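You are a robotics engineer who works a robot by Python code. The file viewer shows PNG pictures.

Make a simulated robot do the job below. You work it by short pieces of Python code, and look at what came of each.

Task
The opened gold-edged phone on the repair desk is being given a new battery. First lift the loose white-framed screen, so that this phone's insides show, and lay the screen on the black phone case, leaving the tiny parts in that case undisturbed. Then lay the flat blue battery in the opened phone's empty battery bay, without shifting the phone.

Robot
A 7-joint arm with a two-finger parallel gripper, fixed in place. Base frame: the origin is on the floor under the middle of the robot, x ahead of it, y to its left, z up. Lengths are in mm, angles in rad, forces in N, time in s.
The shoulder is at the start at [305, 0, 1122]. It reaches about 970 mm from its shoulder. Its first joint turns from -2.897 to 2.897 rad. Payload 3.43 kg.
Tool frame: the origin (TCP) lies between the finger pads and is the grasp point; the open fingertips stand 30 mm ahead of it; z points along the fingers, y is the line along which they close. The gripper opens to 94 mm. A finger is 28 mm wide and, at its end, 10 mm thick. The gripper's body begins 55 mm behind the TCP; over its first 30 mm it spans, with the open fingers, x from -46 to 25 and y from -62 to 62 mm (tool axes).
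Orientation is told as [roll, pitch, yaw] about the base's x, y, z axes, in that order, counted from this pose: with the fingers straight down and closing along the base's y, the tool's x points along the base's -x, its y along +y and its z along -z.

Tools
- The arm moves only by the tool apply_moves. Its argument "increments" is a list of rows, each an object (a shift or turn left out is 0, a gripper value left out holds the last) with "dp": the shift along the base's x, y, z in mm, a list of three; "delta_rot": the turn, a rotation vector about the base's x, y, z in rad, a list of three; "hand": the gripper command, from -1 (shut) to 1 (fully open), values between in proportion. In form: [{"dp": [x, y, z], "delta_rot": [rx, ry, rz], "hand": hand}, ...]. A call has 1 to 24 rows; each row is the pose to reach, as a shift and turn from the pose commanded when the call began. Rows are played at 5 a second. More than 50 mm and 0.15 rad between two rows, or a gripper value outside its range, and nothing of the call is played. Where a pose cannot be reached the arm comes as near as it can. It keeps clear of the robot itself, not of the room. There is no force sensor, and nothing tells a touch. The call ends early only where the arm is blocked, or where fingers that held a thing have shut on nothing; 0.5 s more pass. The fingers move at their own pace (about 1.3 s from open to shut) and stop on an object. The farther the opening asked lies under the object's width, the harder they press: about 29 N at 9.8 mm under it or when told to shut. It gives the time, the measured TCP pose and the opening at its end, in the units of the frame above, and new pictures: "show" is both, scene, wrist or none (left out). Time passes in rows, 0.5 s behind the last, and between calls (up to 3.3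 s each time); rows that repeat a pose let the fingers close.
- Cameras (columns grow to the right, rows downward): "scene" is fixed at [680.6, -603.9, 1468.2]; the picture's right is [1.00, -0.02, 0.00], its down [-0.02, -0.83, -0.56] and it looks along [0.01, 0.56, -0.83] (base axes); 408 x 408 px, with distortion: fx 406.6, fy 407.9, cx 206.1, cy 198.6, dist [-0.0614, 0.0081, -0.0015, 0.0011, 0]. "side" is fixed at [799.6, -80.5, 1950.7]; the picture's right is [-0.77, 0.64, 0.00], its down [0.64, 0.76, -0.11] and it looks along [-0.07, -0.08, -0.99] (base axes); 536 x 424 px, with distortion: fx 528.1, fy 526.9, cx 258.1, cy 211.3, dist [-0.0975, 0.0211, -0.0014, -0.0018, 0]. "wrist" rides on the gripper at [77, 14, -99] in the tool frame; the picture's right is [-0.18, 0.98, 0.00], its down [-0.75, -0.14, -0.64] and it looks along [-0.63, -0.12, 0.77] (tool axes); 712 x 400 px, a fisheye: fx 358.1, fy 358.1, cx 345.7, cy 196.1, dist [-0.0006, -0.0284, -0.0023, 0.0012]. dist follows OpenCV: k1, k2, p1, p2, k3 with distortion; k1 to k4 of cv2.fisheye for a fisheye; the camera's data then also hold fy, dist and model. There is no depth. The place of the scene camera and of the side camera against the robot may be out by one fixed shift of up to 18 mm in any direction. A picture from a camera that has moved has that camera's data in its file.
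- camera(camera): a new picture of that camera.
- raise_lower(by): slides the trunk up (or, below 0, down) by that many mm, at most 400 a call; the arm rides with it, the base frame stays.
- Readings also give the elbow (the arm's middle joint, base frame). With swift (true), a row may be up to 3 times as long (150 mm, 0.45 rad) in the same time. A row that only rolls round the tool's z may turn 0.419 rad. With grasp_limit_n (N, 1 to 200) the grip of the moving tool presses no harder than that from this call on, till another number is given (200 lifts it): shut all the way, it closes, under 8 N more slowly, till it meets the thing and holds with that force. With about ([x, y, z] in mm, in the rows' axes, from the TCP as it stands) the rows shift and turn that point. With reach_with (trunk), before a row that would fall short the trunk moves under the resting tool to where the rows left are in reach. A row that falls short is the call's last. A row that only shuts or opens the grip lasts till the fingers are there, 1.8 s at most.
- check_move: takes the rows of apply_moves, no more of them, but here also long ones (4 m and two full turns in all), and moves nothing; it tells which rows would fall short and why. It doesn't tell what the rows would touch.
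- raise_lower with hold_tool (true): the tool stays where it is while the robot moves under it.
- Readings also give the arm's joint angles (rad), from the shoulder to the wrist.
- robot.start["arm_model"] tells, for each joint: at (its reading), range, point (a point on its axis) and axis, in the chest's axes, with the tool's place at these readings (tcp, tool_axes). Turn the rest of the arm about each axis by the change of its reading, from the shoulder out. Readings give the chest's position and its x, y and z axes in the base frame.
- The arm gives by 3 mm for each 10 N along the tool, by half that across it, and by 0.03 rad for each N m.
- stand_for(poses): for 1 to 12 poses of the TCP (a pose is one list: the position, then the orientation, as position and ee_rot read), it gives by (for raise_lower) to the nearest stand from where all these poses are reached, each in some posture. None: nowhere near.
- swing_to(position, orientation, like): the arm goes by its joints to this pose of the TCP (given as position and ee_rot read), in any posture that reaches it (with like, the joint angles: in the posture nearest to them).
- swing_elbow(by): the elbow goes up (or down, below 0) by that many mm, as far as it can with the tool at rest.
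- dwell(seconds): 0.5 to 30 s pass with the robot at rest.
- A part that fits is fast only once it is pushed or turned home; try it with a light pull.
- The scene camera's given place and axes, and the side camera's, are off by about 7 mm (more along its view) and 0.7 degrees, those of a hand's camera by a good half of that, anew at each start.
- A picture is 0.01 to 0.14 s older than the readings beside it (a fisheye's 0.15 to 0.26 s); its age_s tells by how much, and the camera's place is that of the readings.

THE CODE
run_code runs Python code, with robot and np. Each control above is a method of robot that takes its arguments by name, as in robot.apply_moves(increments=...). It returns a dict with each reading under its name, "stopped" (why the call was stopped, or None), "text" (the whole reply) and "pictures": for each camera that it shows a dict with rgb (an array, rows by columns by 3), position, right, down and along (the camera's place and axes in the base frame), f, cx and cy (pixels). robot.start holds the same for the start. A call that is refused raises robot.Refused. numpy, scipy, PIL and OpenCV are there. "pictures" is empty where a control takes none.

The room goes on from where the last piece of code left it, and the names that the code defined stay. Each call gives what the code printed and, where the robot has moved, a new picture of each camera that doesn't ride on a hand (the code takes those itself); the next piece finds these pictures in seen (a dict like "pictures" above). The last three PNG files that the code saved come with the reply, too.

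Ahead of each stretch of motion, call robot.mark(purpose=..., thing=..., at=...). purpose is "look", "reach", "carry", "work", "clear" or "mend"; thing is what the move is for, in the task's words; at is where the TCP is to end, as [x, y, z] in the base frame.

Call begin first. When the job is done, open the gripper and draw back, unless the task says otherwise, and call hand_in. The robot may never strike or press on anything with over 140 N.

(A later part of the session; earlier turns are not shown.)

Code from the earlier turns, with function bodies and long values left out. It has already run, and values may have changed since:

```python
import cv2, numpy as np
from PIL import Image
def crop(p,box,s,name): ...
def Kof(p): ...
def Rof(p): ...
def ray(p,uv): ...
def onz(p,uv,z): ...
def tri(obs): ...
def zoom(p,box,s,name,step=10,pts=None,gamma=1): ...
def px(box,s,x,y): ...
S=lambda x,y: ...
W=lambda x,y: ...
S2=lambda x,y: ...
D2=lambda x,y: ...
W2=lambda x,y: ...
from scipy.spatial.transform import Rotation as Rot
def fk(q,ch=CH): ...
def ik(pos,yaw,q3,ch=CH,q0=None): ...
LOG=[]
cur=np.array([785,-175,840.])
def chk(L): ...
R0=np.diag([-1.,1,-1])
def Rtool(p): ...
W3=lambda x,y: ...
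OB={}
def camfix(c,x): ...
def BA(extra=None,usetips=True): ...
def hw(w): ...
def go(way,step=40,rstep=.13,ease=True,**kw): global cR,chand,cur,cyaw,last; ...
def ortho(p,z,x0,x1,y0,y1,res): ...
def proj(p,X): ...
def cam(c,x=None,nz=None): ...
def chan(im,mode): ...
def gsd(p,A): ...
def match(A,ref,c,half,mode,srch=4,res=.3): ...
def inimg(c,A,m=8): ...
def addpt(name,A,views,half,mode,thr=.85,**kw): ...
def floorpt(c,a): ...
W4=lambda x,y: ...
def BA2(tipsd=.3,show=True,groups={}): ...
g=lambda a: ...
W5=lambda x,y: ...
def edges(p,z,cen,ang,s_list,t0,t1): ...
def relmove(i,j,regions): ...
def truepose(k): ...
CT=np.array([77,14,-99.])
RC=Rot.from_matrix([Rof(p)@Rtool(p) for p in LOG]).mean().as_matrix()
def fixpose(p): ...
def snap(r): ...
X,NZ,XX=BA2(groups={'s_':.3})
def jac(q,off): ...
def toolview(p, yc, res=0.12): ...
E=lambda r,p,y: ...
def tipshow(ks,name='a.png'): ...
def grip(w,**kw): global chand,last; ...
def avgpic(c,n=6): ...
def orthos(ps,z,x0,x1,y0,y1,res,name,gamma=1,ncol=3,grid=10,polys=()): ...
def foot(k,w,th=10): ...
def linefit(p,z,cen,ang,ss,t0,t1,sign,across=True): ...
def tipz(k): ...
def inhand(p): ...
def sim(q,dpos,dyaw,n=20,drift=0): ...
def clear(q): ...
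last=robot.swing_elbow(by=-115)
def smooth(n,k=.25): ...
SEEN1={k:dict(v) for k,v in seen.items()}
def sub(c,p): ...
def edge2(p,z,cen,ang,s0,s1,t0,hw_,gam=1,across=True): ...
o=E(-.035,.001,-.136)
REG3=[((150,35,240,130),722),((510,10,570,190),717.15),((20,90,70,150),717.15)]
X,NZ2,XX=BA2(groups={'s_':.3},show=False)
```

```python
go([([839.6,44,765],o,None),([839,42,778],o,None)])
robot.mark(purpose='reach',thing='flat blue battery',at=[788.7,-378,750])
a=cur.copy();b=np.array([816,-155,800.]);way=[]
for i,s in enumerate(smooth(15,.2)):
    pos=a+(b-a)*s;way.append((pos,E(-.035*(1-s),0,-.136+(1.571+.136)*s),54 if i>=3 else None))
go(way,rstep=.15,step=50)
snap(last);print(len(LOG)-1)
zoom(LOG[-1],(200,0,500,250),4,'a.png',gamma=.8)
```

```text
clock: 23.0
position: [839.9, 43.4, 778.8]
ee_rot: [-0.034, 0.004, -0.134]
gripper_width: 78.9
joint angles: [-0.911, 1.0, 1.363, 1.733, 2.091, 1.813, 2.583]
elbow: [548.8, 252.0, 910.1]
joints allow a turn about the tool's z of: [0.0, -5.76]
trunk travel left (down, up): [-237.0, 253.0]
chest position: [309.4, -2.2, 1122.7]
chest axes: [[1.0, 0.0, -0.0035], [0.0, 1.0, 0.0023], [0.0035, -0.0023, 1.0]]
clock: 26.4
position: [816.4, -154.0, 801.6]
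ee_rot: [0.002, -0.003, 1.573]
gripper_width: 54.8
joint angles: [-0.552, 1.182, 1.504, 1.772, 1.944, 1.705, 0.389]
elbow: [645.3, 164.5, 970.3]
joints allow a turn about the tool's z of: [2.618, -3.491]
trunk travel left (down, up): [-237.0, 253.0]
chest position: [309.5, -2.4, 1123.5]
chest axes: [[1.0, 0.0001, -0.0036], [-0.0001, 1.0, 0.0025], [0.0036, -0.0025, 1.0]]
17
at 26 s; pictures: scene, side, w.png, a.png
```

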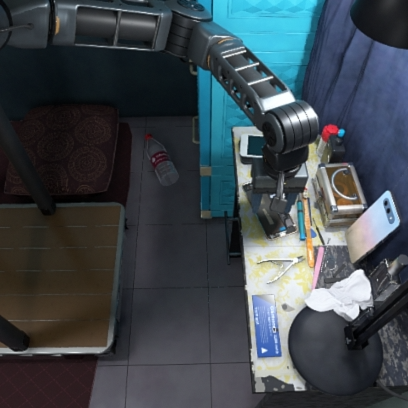

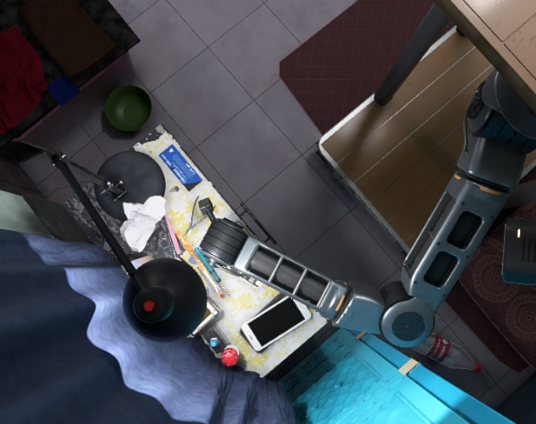

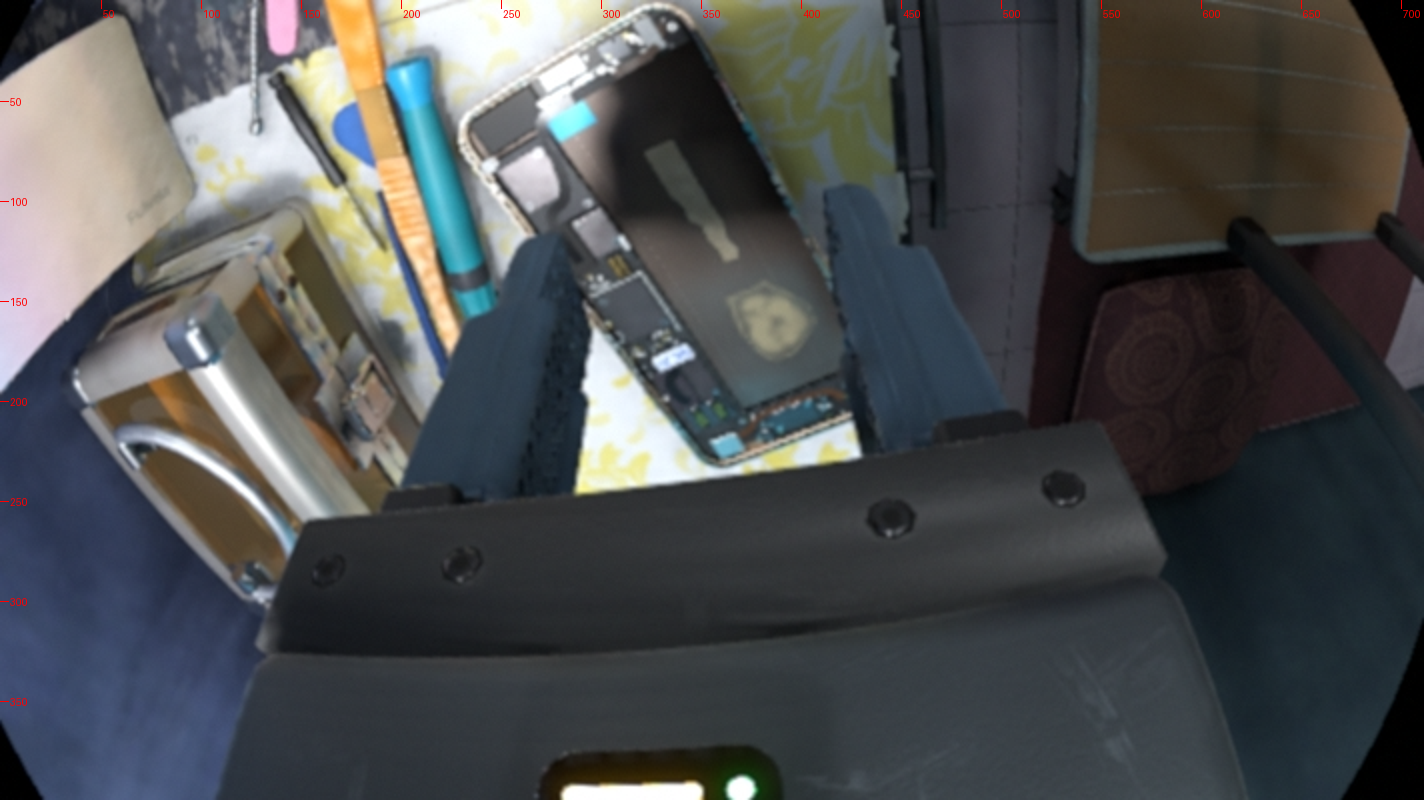

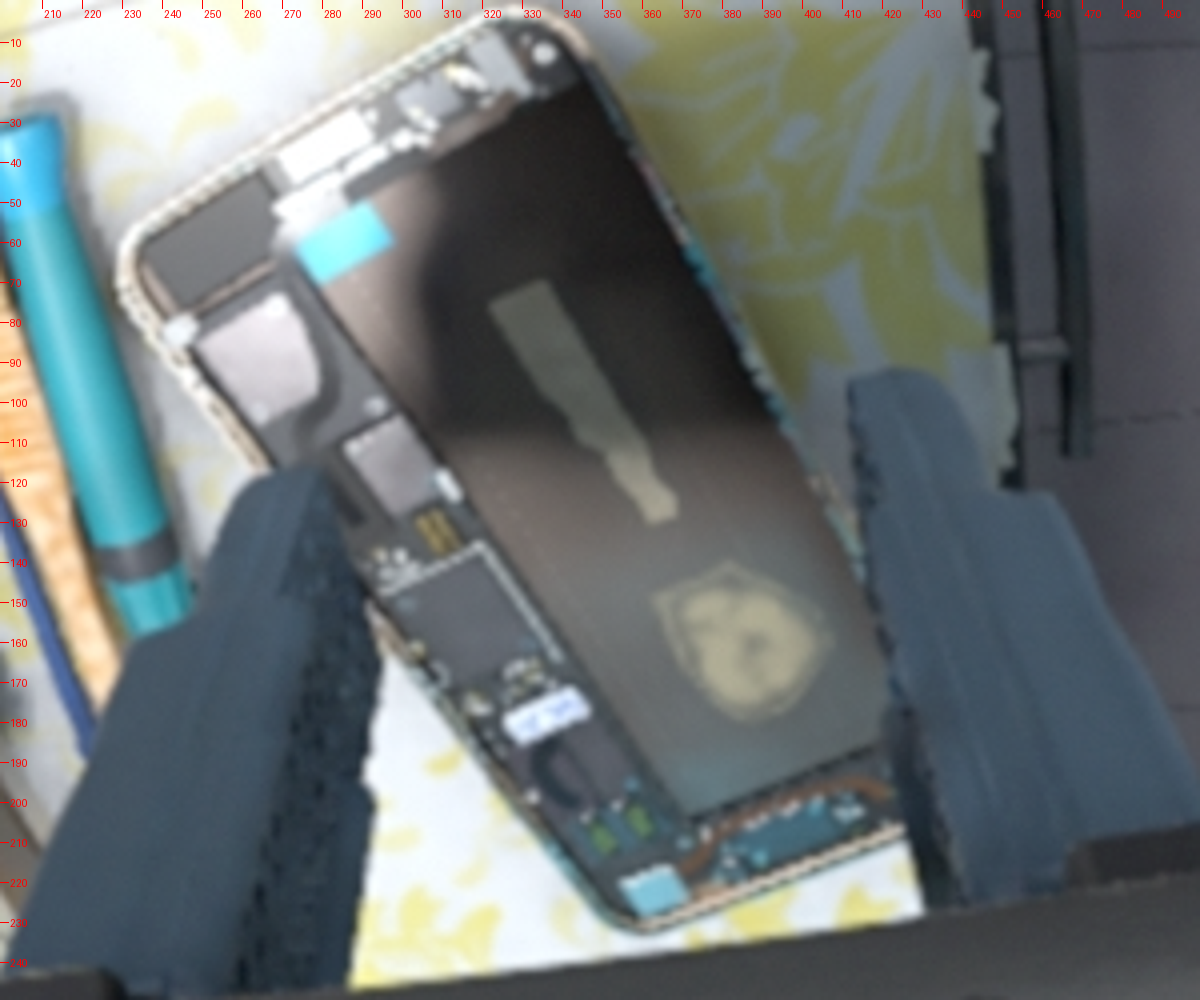

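```python
for u in [(380,15),(405,40),(425,30),(390,60),(420,70),(110,82),(160,50),(170,120),(305,225),(325,232),(310,192),(240,25),(215,15),(140,85)]:
    A=onz(cam(17),u,X[23])[0];print(u,addpt('_d17%d_%d'%u,A,[17,14,15,1,2,3] if u[0]<350 else [17,14,15],5,'y',thr=.87),end=';')
W6=lambda x,y:px((200,0),4,x,y)
for n,(u,z) in {'p_glue1':(W6(520,300),718.5),'p_glue2':(W6(655,505),718.5),'p_logo':(W6(745,640),718.5),'p_logo2':(W6(755,700),718.5),'p_label':(W6(545,715),722),'p_conn':(W6(436,532),722),'p_sim':(W6(480,545),722),'p_flex':(W6(780,800),722),'p_cam':(W6(655,890),722),'p_blue':(W6(375,235),718.5)}.items():
    print(n,addpt(n,onz(cam(17),u,z)[0],[17,14,15],6,'g',thr=.8))
X,NZ2,XX=BA2(groups={'s_':.3},show=False);NZ.update(NZ2)
for k in XX:
    if k[:2] in('p_','b_','s_'):print(k,XX[k])
def rortho(p,z,cen,ang,hx,hy,res):
    e=np.array([np.cos(ang),np.sin(ang),0]);n=np.array([np.sin(ang),-np.cos(ang),0])
    a=np.arange(-hx,hx,res);b=np.arange(hy,-hy,-res)
    uv=proj(p,np.array([cen[0],cen[1],z])+a[None,:,None]*n+b[:,None,None]*e).astype(np.float32).reshape(len(b),len(a),2)
    return cv2.remap(p['rgb'],uv[...,0],uv[...,1],cv2.INTER_CUBIC)
def rorthos(L,cen,ang,hx,hy,res,name,gamma=.7,rects=()):
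    ims=[]
    for p,z in L:
        o=(255*(rortho(p,z,cen,ang,hx,hy,res)/255.)**gamma).astype(np.uint8)
        for a in range(-hx//10*10,hx,10):
            cv2.putText(o,str(a),(int((a+hx)/res)-8,10),0,.35,(255,0,0))
            for b in range(-hy//10*10,hy,10): cv2.circle(o,(int(round((a+hx)/res)),int(round((hy-b)/res))),1,(255,0,0),-1)
        for b in range(-hy//10*10,hy,10): cv2.putText(o,str(b),(0,int((hy-b)/res)+4),0,.35,(255,0,0))
        for a0,a1,b0,b1 in rects: cv2.rectangle(o,(int(round((a0+hx)/res)),int(round((hy-b0)/res))),(int(round((a1+hx)/res)),int(round((hy-b1)/res))),(0,255,0),1)
        ims.append(o)
    Image.fromarray(np.hstack(ims)).save(name)
rorthos([(cam(17),722),(cam(14),722),(sub('side',SEEN1['side']),722)],(818,-127),1.885,42,82,.16,'a.png')
tipshow([1,2,8,16,17],'b.png')
```

```text
(380, 15) [14, 17];(405, 40) [14, 15, 17];(425, 30) [14, 15, 17];(390, 60) [14, 15, 17];(420, 70) [14, 15, 17];(110, 82) [1, 2, 3, 17];(160, 50) [1, 17];(170, 120) [1, 2, 3, 17];(305, 225) [1, 17];(325, 232) [2, 1];(310, 192) [15, 1, 17];(240, 25) [1, 17];(215, 15) [1, 17];(140, 85) [2, 3, 1];p_glue1 [14, 15, 17]
p_glue2 [14, 15, 17]
p_logo [14, 15, 17]
p_logo2 [14, 15, 17]
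p_label [14, 15, 17]
p_conn [14, 17]
p_sim [14, 15, 17]
p_flex [14, 17]
p_cam [14, 15, 17]
p_blue [15, 14]
cost 135.38440558925345 573
wrist [-0.81 -1.12 -4.23] [0.31 0.26 0.46] [9.52 2.08 0.31] tipw,tipz,desk [ -0.67   0.02 717.4 ] [0.21 0.3  0.57]
0 [ 0.05  0.55 -0.36] [-0.9  -2.26  0.54]
1 [ 0.43  0.24 -0.55] [-0.4  -0.42  1.01]
2 [-0.28 -0.64  0.08] [-1.33  2.84 -2.56]
3 [ 0.54 -0.18  0.65] [-0.12  1.21  1.29]
4 [ 0.2  -0.59  0.45] [ 0.55 -1.24  0.63]
14 [-0.3   0.1  -0.23] [ 0.15 -1.12  4.18]
15 [-0.05  1.08  1.42] [-0.27 -0.21 -0.33]
17 [-0.52 -0.27 -1.1 ] [-1.34  0.08 -7.44]
s_farL [765.37 -64.66 725.15]
s_farR [827.05 -58.23 725.12]
s_nearL [ 777.84 -181.37  725.32]
s_nearR [ 839.47 -175.14  725.2 ]
b_farL [ 767.73 -320.32  719.59]
b_farR [ 810.15 -320.33  720.12]
b_nearL [ 767.6  -435.79  718.41]
b_nearR [ 810.36 -435.72  719.35]
p_glue1 [ 824.37 -162.52  719.06]
p_glue2 [ 811.78 -127.19  719.25]
p_logo [ 801.8  -100.6   719.15]
p_logo2 [801.52 -88.53 719.11]
p_label [835.11 -93.87 721.6 ]
p_conn [ 844.04 -130.01  721.12]
p_sim [ 838.13 -126.61  721.31]
p_flex [800.27 -66.81 719.85]
p_cam [824.04 -51.57 721.69]
p_blue [ 842.12 -173.05  719.84]
at 26 s; pictures: a.png, b.png
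```

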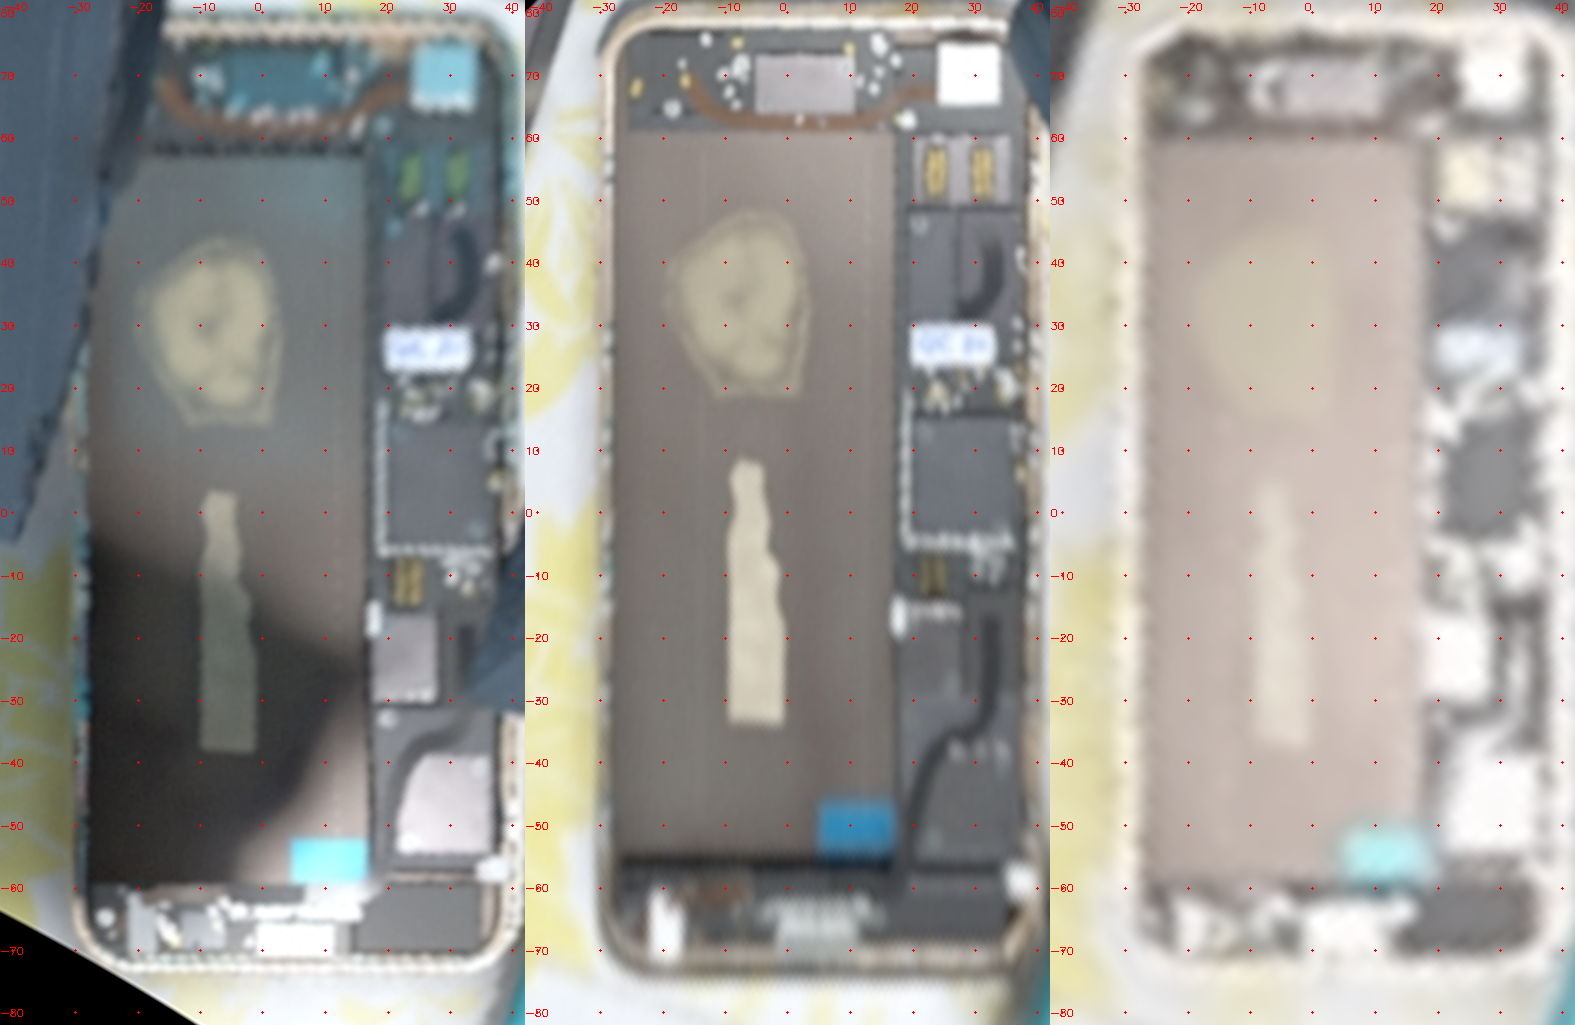

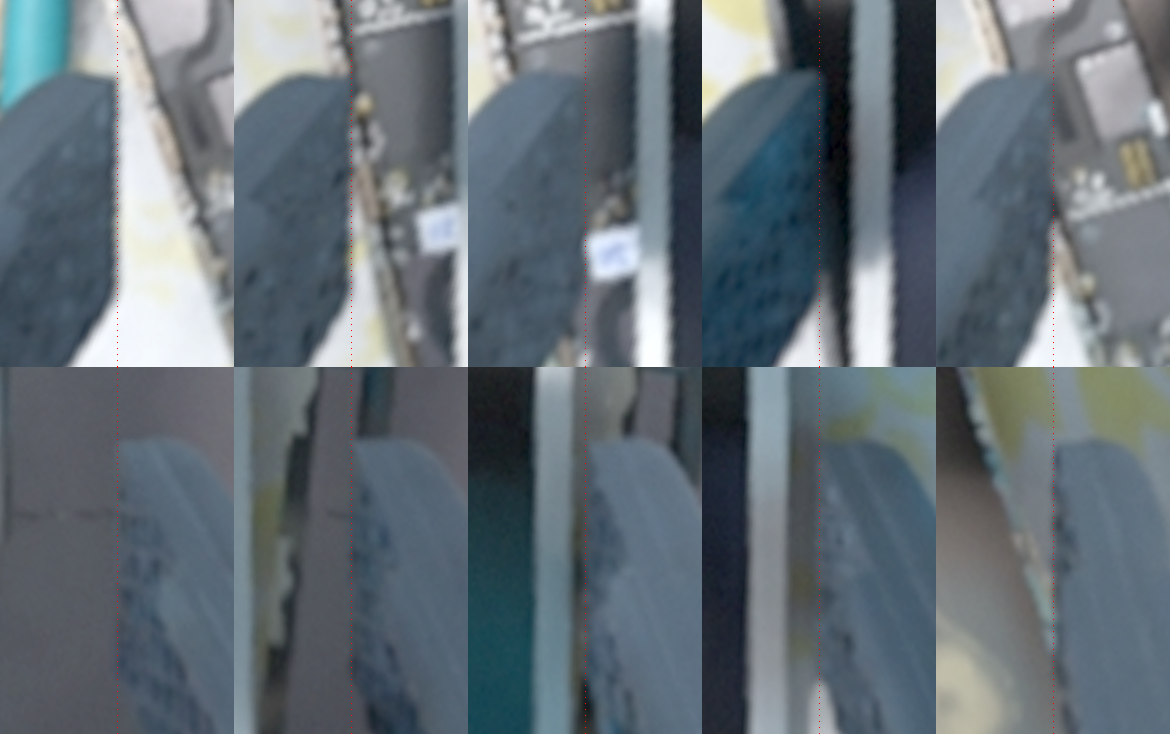

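```python
def resnap(k,n=4):
    old=LOG[k]['rgb'];new=avgpic('wrist',n);q=dict(LOG[k]);q['rgb']=new;LOG.append(q);print('shift',cv2.phaseCorrelate(g(old),g(new)),'index',len(LOG)-1)
    if k in NZ: NZ[len(LOG)-1]=NZ[k].copy()
resnap(17)
relmove(17,18,[((280,20,400,190),719.2),((360,5,440,80),717.4),((95,55,140,100),717.4),((545,10,690,130),150),((480,5,530,85),0)])
orthos([cam(c) for c in('scene','side',0)],720,745,865,-460,-290,.25,'a.png',gamma=.7,ncol=3,polys=[[(812.8,-386),(822.8,-386),(822.8,-358),(812.8,-358)]])
rorthos([(cam(18),719.1),(cam(18),722.5),(cam(14),719.1)],(818,-127),1.885,42,82,.16,'b.png')
```

```text
shift ((0.0018765484678908706, -0.015851240512773757), 0.9903911396309182) index 18
n 52 med 0.009679085931054487 corr [-0.52 -0.3  -1.12] [-1.19  0.04 -7.43]
17 [ 815.8  -154.39  800.4 ] [   5.93   -1.58 1566.95]
18 [ 815.8 -154.4  800.4] [   5.93   -1.74 1566.98]
at 26 s; pictures: a.png, b.png
```

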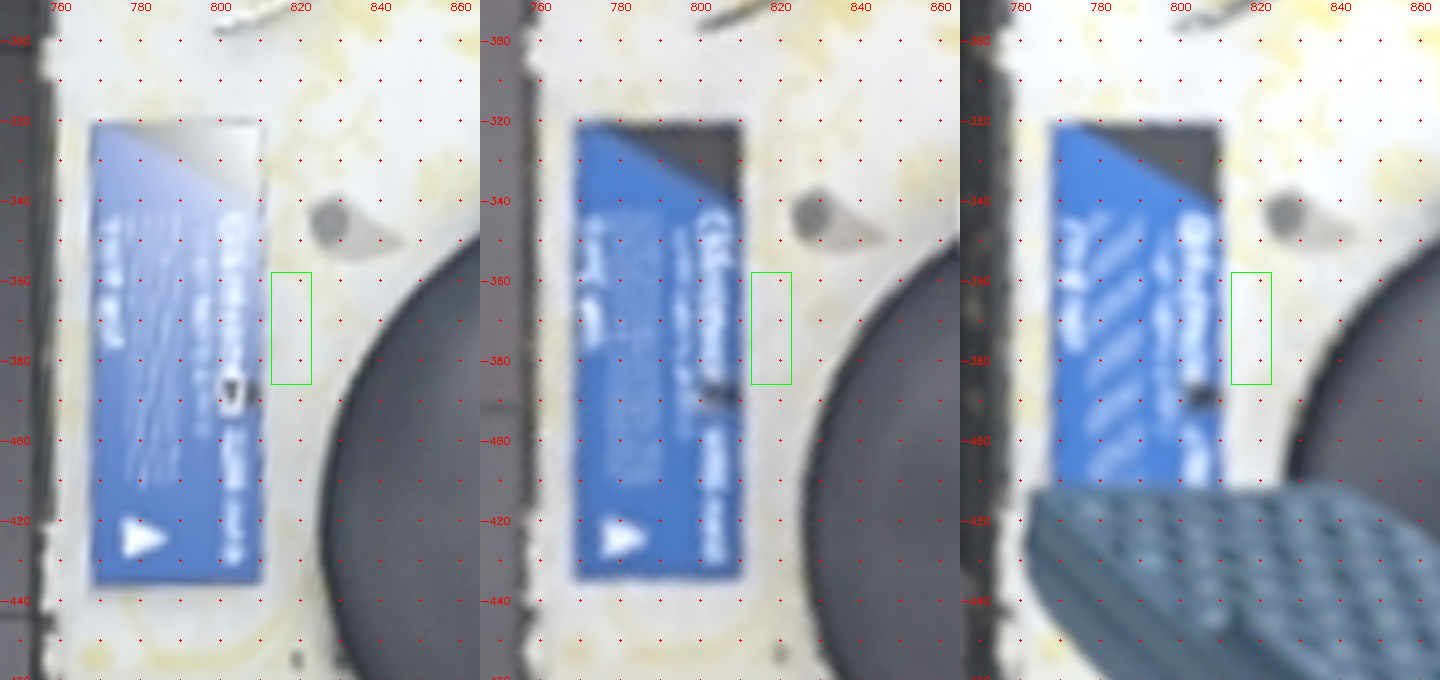

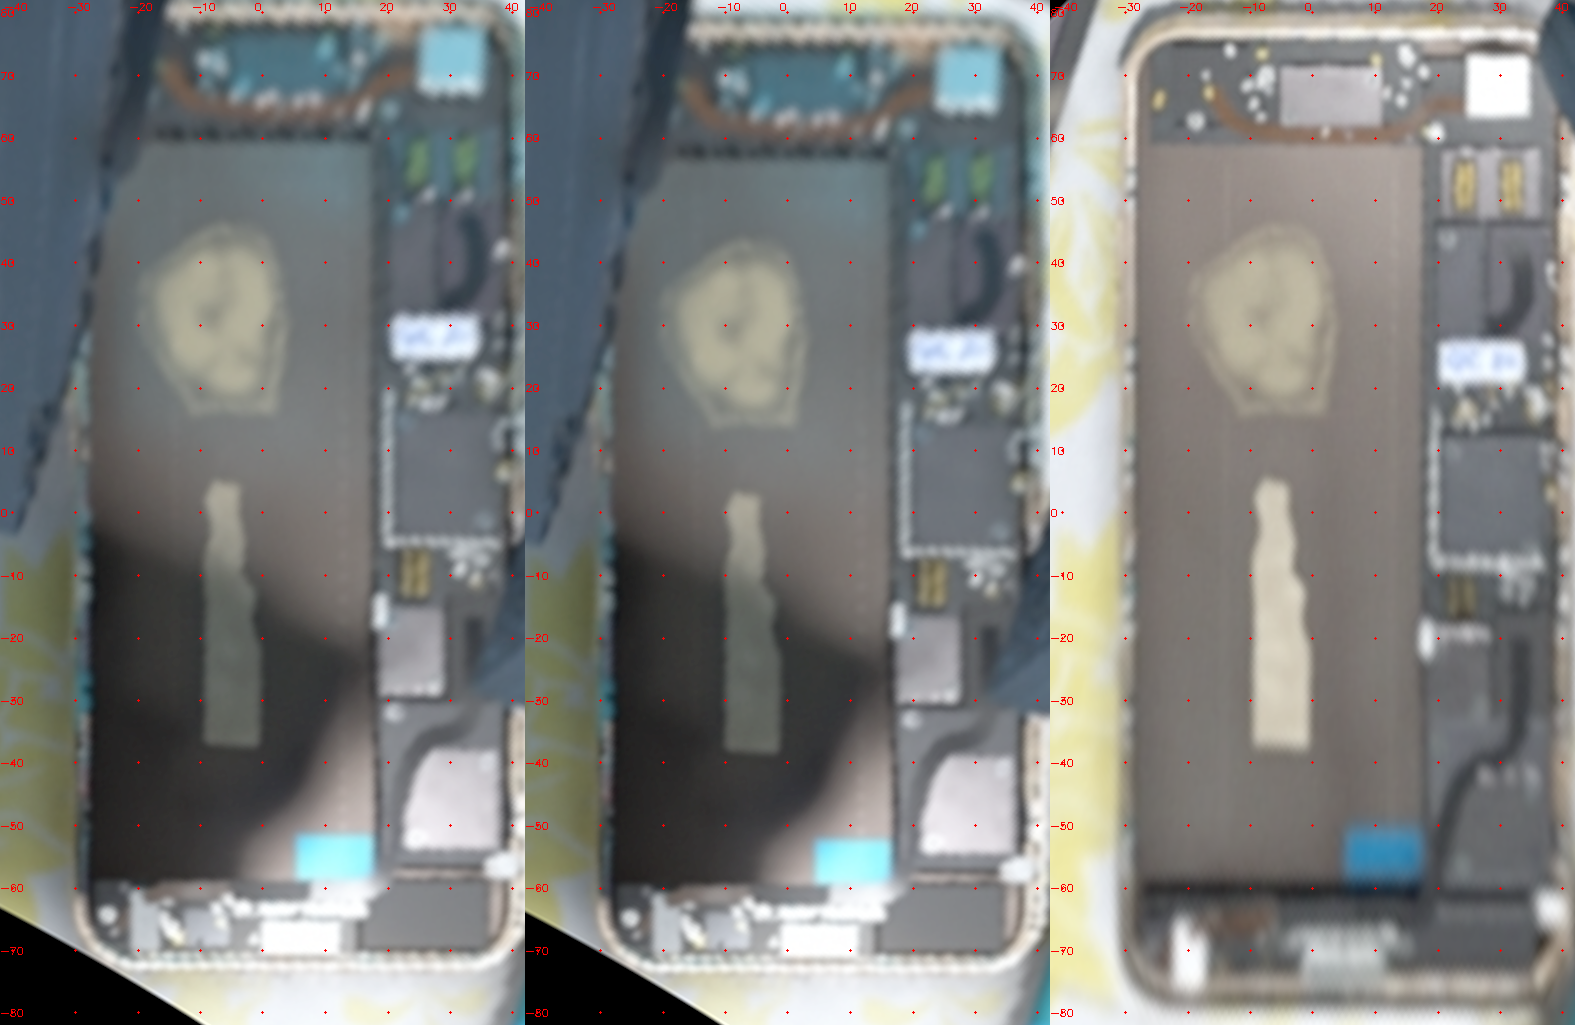

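```python
a=cur.copy();b=np.array([789,-377,768.]);way=[];o=E(0,0,1.571)
for i,s in enumerate(smooth(9,.3)):
    pos=a+(b-a)*s;pos[2]=a[2]+(b[2]-a[2])*s**2.5;way.append((pos,o,50))
go(way,step=50)
snap(last);print(len(LOG)-1)
zoom(LOG[-1],(200,0,500,250),4,'a.png',gamma=.8)
```

```text
clock: 28.6
position: [788.0, -378.6, 767.8]
ee_rot: [0.004, -0.003, 1.573]
gripper_width: 50.4
joint angles: [-0.019, 1.173, 1.45, 1.424, 1.983, 1.625, 0.199]
elbow: [678.4, -32.9, 966.8]
joints allow a turn about the tool's z of: [2.793, -3.491]
trunk travel left (down, up): [-237.0, 253.0]
chest position: [309.0, -3.8, 1124.4]
chest axes: [[1.0, 0.0001, -0.0035], [-0.0001, 1.0, 0.0029], [0.0035, -0.0029, 1.0]]
19
at 29 s; pictures: scene, side, w.png, a.png
```

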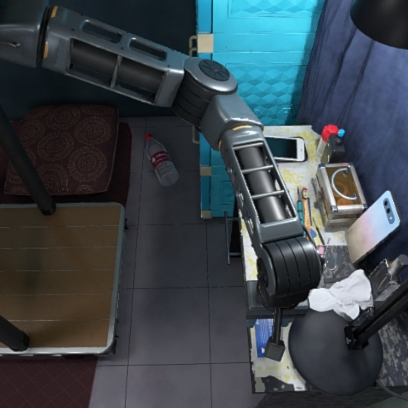

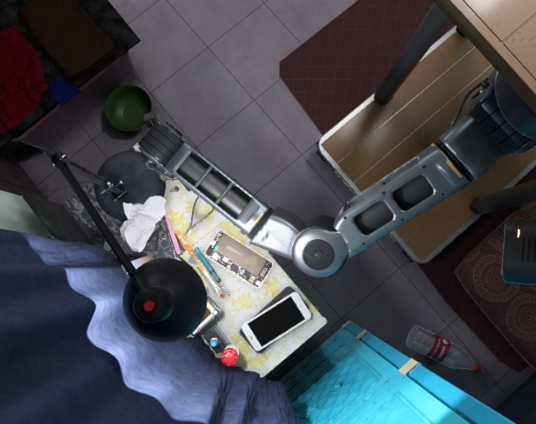

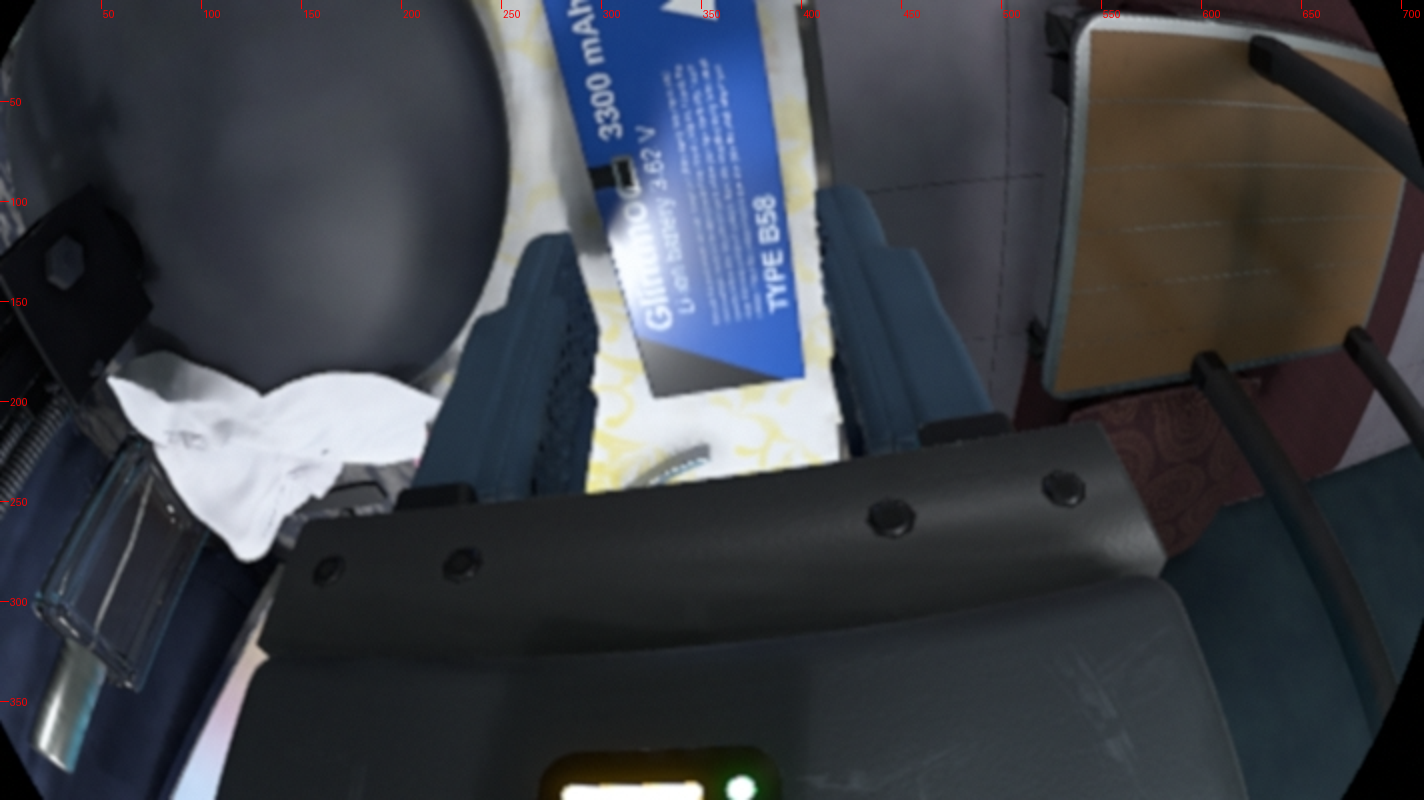

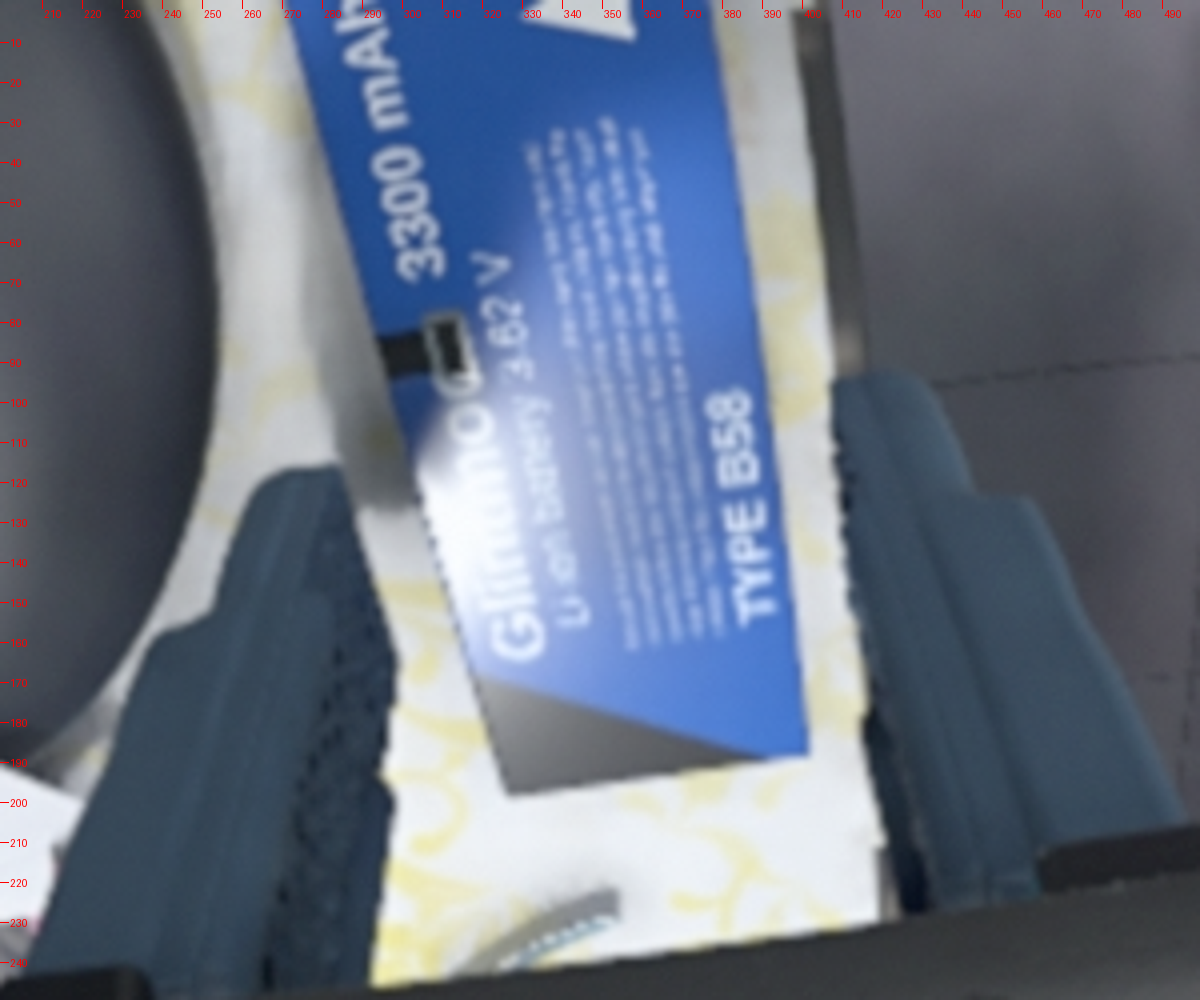

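```python
SIDE2=dict(seen['side']);SIDE2['rgb']=avgpic('side',6)
OB['b_farL'][19]=W6(810,754);OB['b_farR'][19]=W6(507,798)
for u in [(305,195),(380,225),(393,70),(262,25),(303,228),(405,130)]:
    A=onz(cam(19),u,X[23])[0];print(u,addpt('_d19%d_%d'%u,A,[19,0,'scene','side'],4,'y',thr=.87),end=';')
for n,u in {'b_type':W6(750,590),'b_type2':W6(730,420),'b_conn2':W6(435,350),'b_G':W6(520,630)}.items():
    print(n,addpt(n,onz(cam(19),u,720)[0],[19,0,'scene','side'],5,'g',thr=.85))
X,NZ2,XX=BA2(groups={'s_':.3,'b_':.4},show=False);NZ.update(NZ2);NZ[18]=NZ[17]
for k in XX:
    if k[:2] in('p_','b_'):print(k,XX[k])
print(truepose(19));tipz(19)
zb=XX['b_farL'][2]
bc=(789,-378);ss=np.arange(-40,55,2.)
print('R',linefit(cam(19),zb,bc,1.571,np.arange(-40,5,1.),17,25,1),'L',linefit(cam(19),zb,bc,1.571,ss,-25,-18.5,-1),'far',linefit(cam(19),zb,bc,1.571,np.arange(-18,18,1.),53,64,1,False))
rorthos([(cam(19),zb),(cam('side'),zb),(cam('scene'),zb)],bc,1.571,35,65,.16,'a.png',rects=[(-21.2,21.2,-57.7,57.7)])
orthos([cam('side'),sub('side',SIDE2)],724,745,945,-220,110,.4,'b.png',gamma=.8,ncol=2)
```

```text
(305, 195) ['scene', 'side', 0];(380, 225) ['scene', 'side', 0];(393, 70) ['scene', 'side', 0];(262, 25) ['side', 0];(303, 228) ['scene', 'side', 0];(405, 130) ['scene', 19];b_type ['side', 'scene']
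b_type2 ['scene', 'side', 0]
b_conn2 ['side', 0]
b_G ['scene', 'side', 0]
cost 180.83096280843557 613
wrist [-0.64 -1.22 -4.24] [0.31 0.25 0.46] [10.12  1.32  0.48] tipw,tipz,desk [ -0.63   0.02 716.91] [0.21 0.3  0.58]
0 [-0.14  0.36 -0.23] [-1.22 -1.54  0.72]
1 [ 0.53  0.04 -0.59] [-1.19 -0.3   1.07]
2 [-0.2  -0.75 -0.04] [-2.18  2.88 -2.56]
3 [ 0.6  -0.33  0.46] [-0.68  1.31  1.32]
4 [ 0.24 -0.74  0.25] [ 0.11 -1.16  0.66]
14 [-0.29  0.19 -0.44] [-0.11 -1.26  4.37]
15 [-0.06  1.31  1.18] [-0.37 -0.19 -0.14]
17 [-0.44 -0.42 -1.29] [-1.98  0.39 -7.16]
19 [-0.05  0.77  0.67] [12.71 -0.48 -0.24]
b_farL [ 767.65 -321.33  718.18]
b_farR [ 811.11 -321.31  718.19]
b_nearL [ 767.95 -436.57  718.37]
b_nearR [ 810.86 -436.4   718.41]
p_glue1 [ 824.53 -162.73  718.58]
p_glue2 [ 811.9  -127.35  718.78]
p_logo [ 801.88 -100.73  718.67]
p_logo2 [801.59 -88.64 718.64]
p_label [835.24 -93.97 721.13]
p_conn [ 844.21 -130.16  720.66]
p_sim [ 838.29 -126.75  720.84]
p_flex [800.32 -66.89 719.39]
p_cam [824.13 -51.61 721.21]
p_blue [ 842.32 -173.25  719.38]
b_type [ 773.19 -354.98  718.18]
b_type2 [ 772.23 -380.14  718.57]
b_conn2 [ 804.62 -395.16  718.37]
b_G [ 802.39 -355.18  718.66]
(array([ 788.13, -376.54,  769.46]), array([   2.09,  -15.67, 1572.54]))
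19 tips [array([ 813.27, -376.03,  739.41]), array([ 762.87, -376.12,  739.52])]
R [22.05  3.27  0.1 ] L [-21.83   2.52   0.08] far [56.55  1.07  0.16]
at 29 s; pictures: a.png, b.png
```

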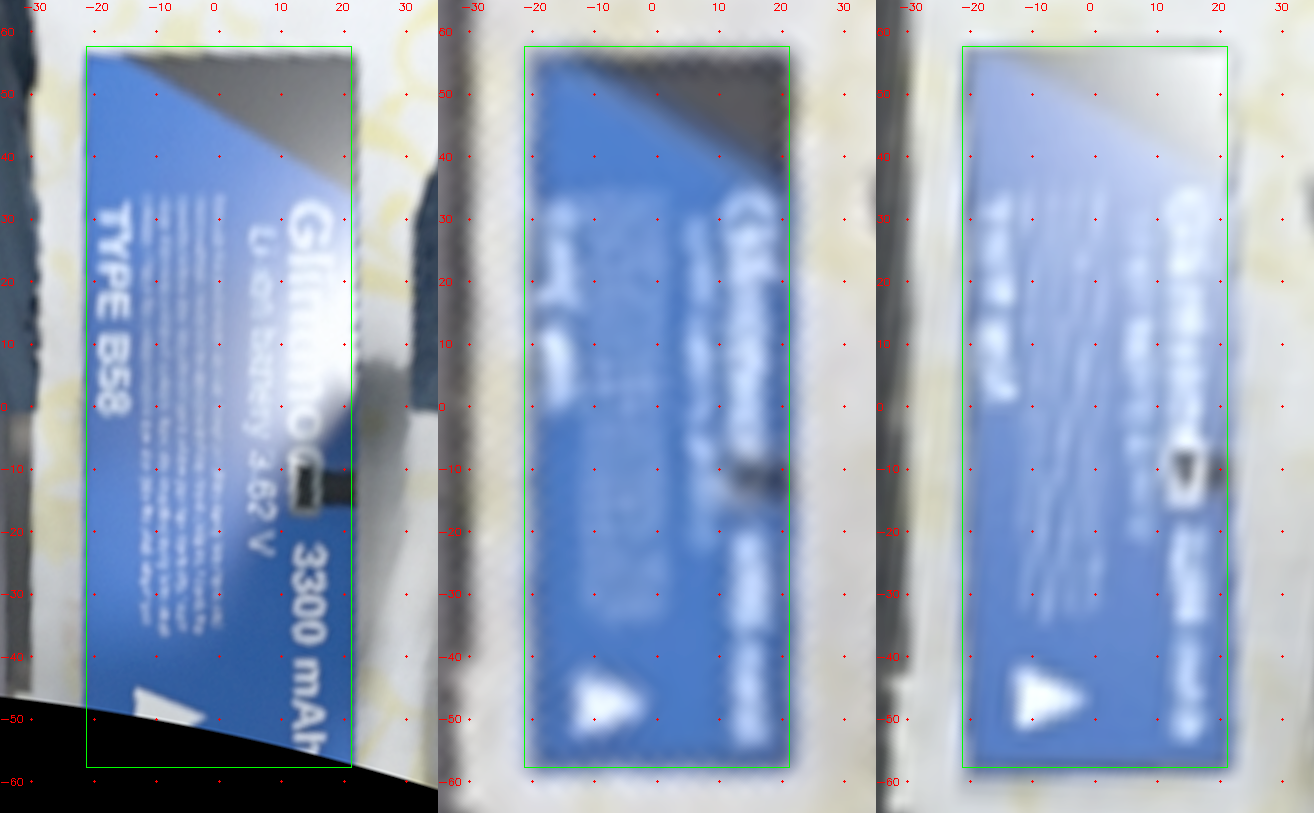

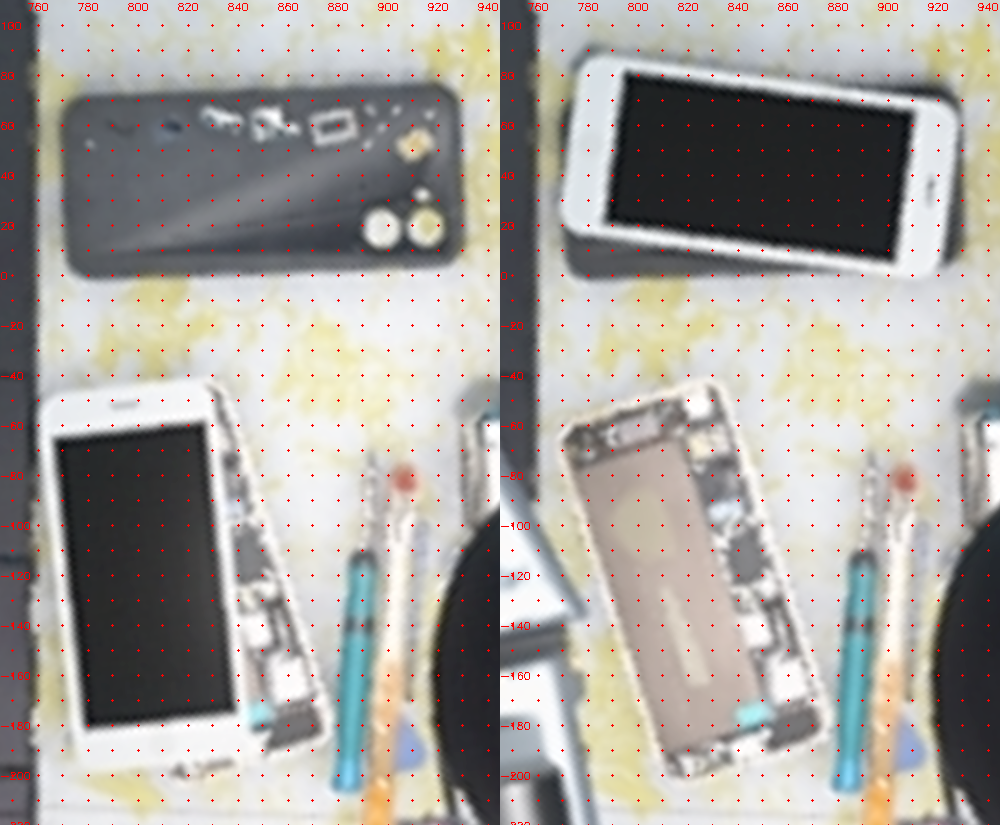

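```python
c=robot.camera(camera='wrist')['pictures']['wrist'];print(c['position'],LOG[19]['orig'][0])
new=avgpic('wrist',4);print(cv2.phaseCorrelate(g(LOG[19]['rgb'])[:,40:150],g(new)[:,40:150]))
old19=LOG[19]['rgb'];LOG[19]['rgb']=new
Rt=Rof(c).T@RC;print(Rot.from_matrix(Rt@R0).as_euler('xyz')*1000,c['position']-Rt@CT)
Rt=LOG[19]['orig'][1].T@RC;print(Rot.from_matrix(Rt@R0).as_euler('xyz')*1000,LOG[19]['orig'][0]-Rt@CT)
zoom(LOG[19],(200,0,500,250),4,'a.png',gamma=.8)
NZ.pop(19)
for a in((407,-297),(407,-16)): print(floorpt(19,a),floorpt('scene',a))
```

```text
[ 772.  -455.3  866.5] [ 772.  -455.3  866.5]
((-0.002137113136555513, 0.010761642007096839), 0.993423922047203)
[   3.85   -3.17 1571.85] [ 785.53 -377.97  767.69]
[   3.85   -3.17 1571.85] [ 785.53 -377.97  767.69]
[ 409.04 -283.16    0.  ] [ 409.32 -296.92    0.  ]
[409.68 -25.25   0.  ] [409.44 -16.91   0.  ]
at 29 s; pictures: a.png
```

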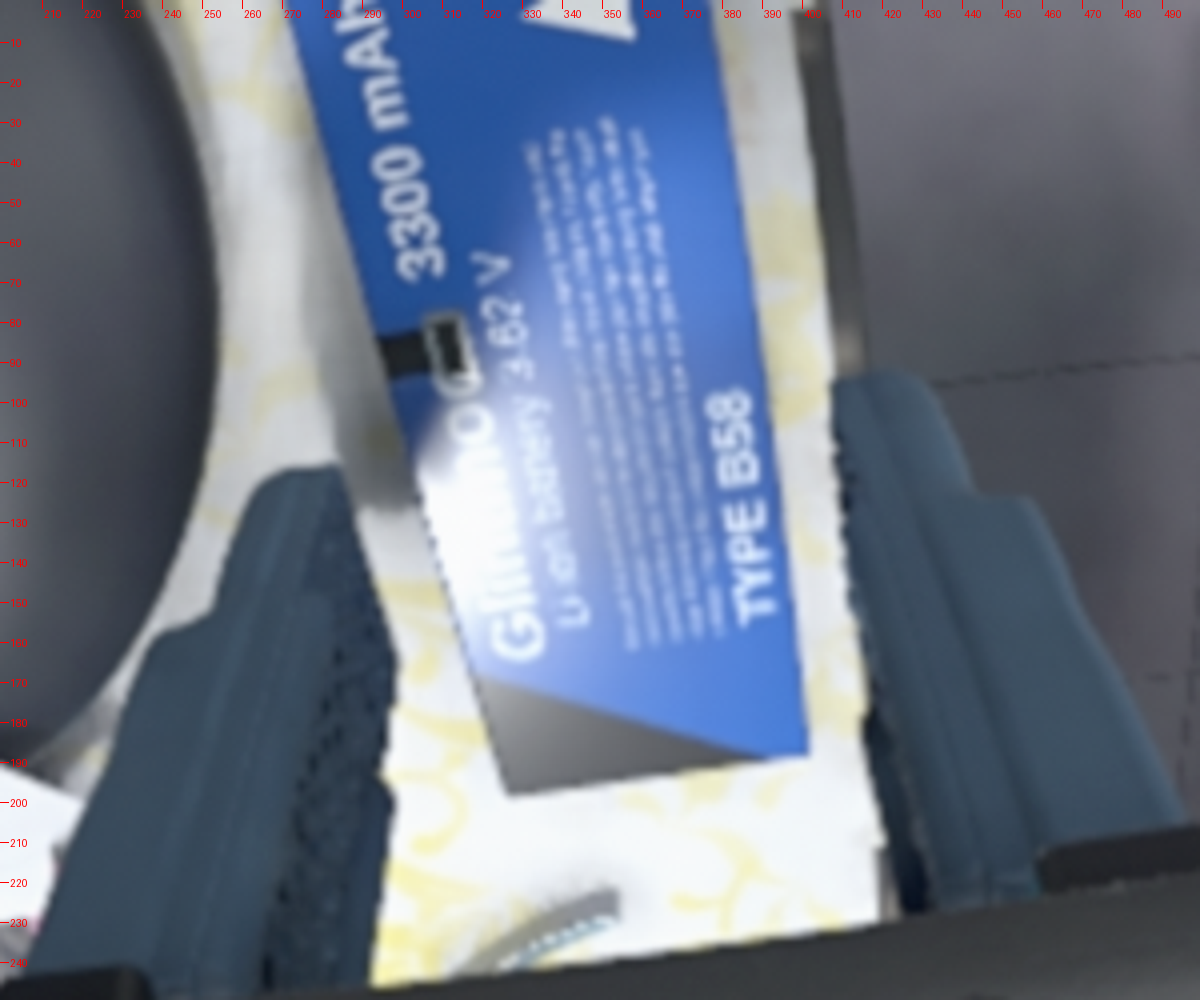

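```python
for k in list(OB):
    if k.startswith('_d19') or k in('b_type','b_type2','b_conn2','b_G'): OB.pop(k)
for u in [(308,195),(380,218),(393,70),(262,25),(303,228),(405,130),(303,155)]:
    A=onz(cam(19),u,717.4)[0];print(u,[(c,)+tuple(np.round(v,2) if v is not None else None for v in match(A,19,c,5,'y',srch=7)[::2]) for c in(0,'scene','side')])
orthos([cam(c) for c in('scene','side',0,19)],717.4,750,835,-430,-280,.22,'a.png',gamma=1.8,ncol=4)
orthos([cam(c) for c in('scene',19)],0,300,750,-400,100,1,'b.png',gamma=.6,ncol=2,grid=50)
```

```text
(308, 195) [(0, np.int64(0), None), ('scene', np.float32(0.89), array([1.04, 6.05, 0.  ])), ('side', np.float32(0.84), array([1.15, 6.49, 0.  ]))]
(380, 218) [(0, np.int64(0), None), ('scene', np.float32(0.97), array([1.07, 6.56, 0.  ])), ('side', np.int64(0), None)]
(393, 70) [(0, np.float32(0.99), array([2.5 , 6.51, 0.  ])), ('scene', np.int64(0), None), ('side', np.float32(1.0), array([2.45, 6.06, 0.  ]))]
(262, 25) [(0, np.float32(0.67), array([ 4.78, -3.72,  0.  ])), ('scene', np.float32(0.97), array([1.18, 5.53, 0.  ])), ('side', np.float32(0.96), array([1.22, 6.43, 0.  ]))]
(303, 228) [(0, np.int64(0), None), ('scene', np.float32(0.96), array([0.6 , 6.66, 0.  ])), ('side', np.float32(0.95), array([0.93, 6.13, 0.  ]))]
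(405, 130) [(0, np.float32(0.83), array([-1.04,  0.72,  0.  ])), ('scene', np.float32(0.9), array([-1.24, -0.42,  0.  ])), ('side', np.float32(0.94), array([-1.4,  4. ,  0. ]))]
(303, 155) [(0, np.int64(0), None), ('scene', np.int64(0), None), ('side', np.int64(0), None)]
at 29 s; pictures: a.png, b.png
```

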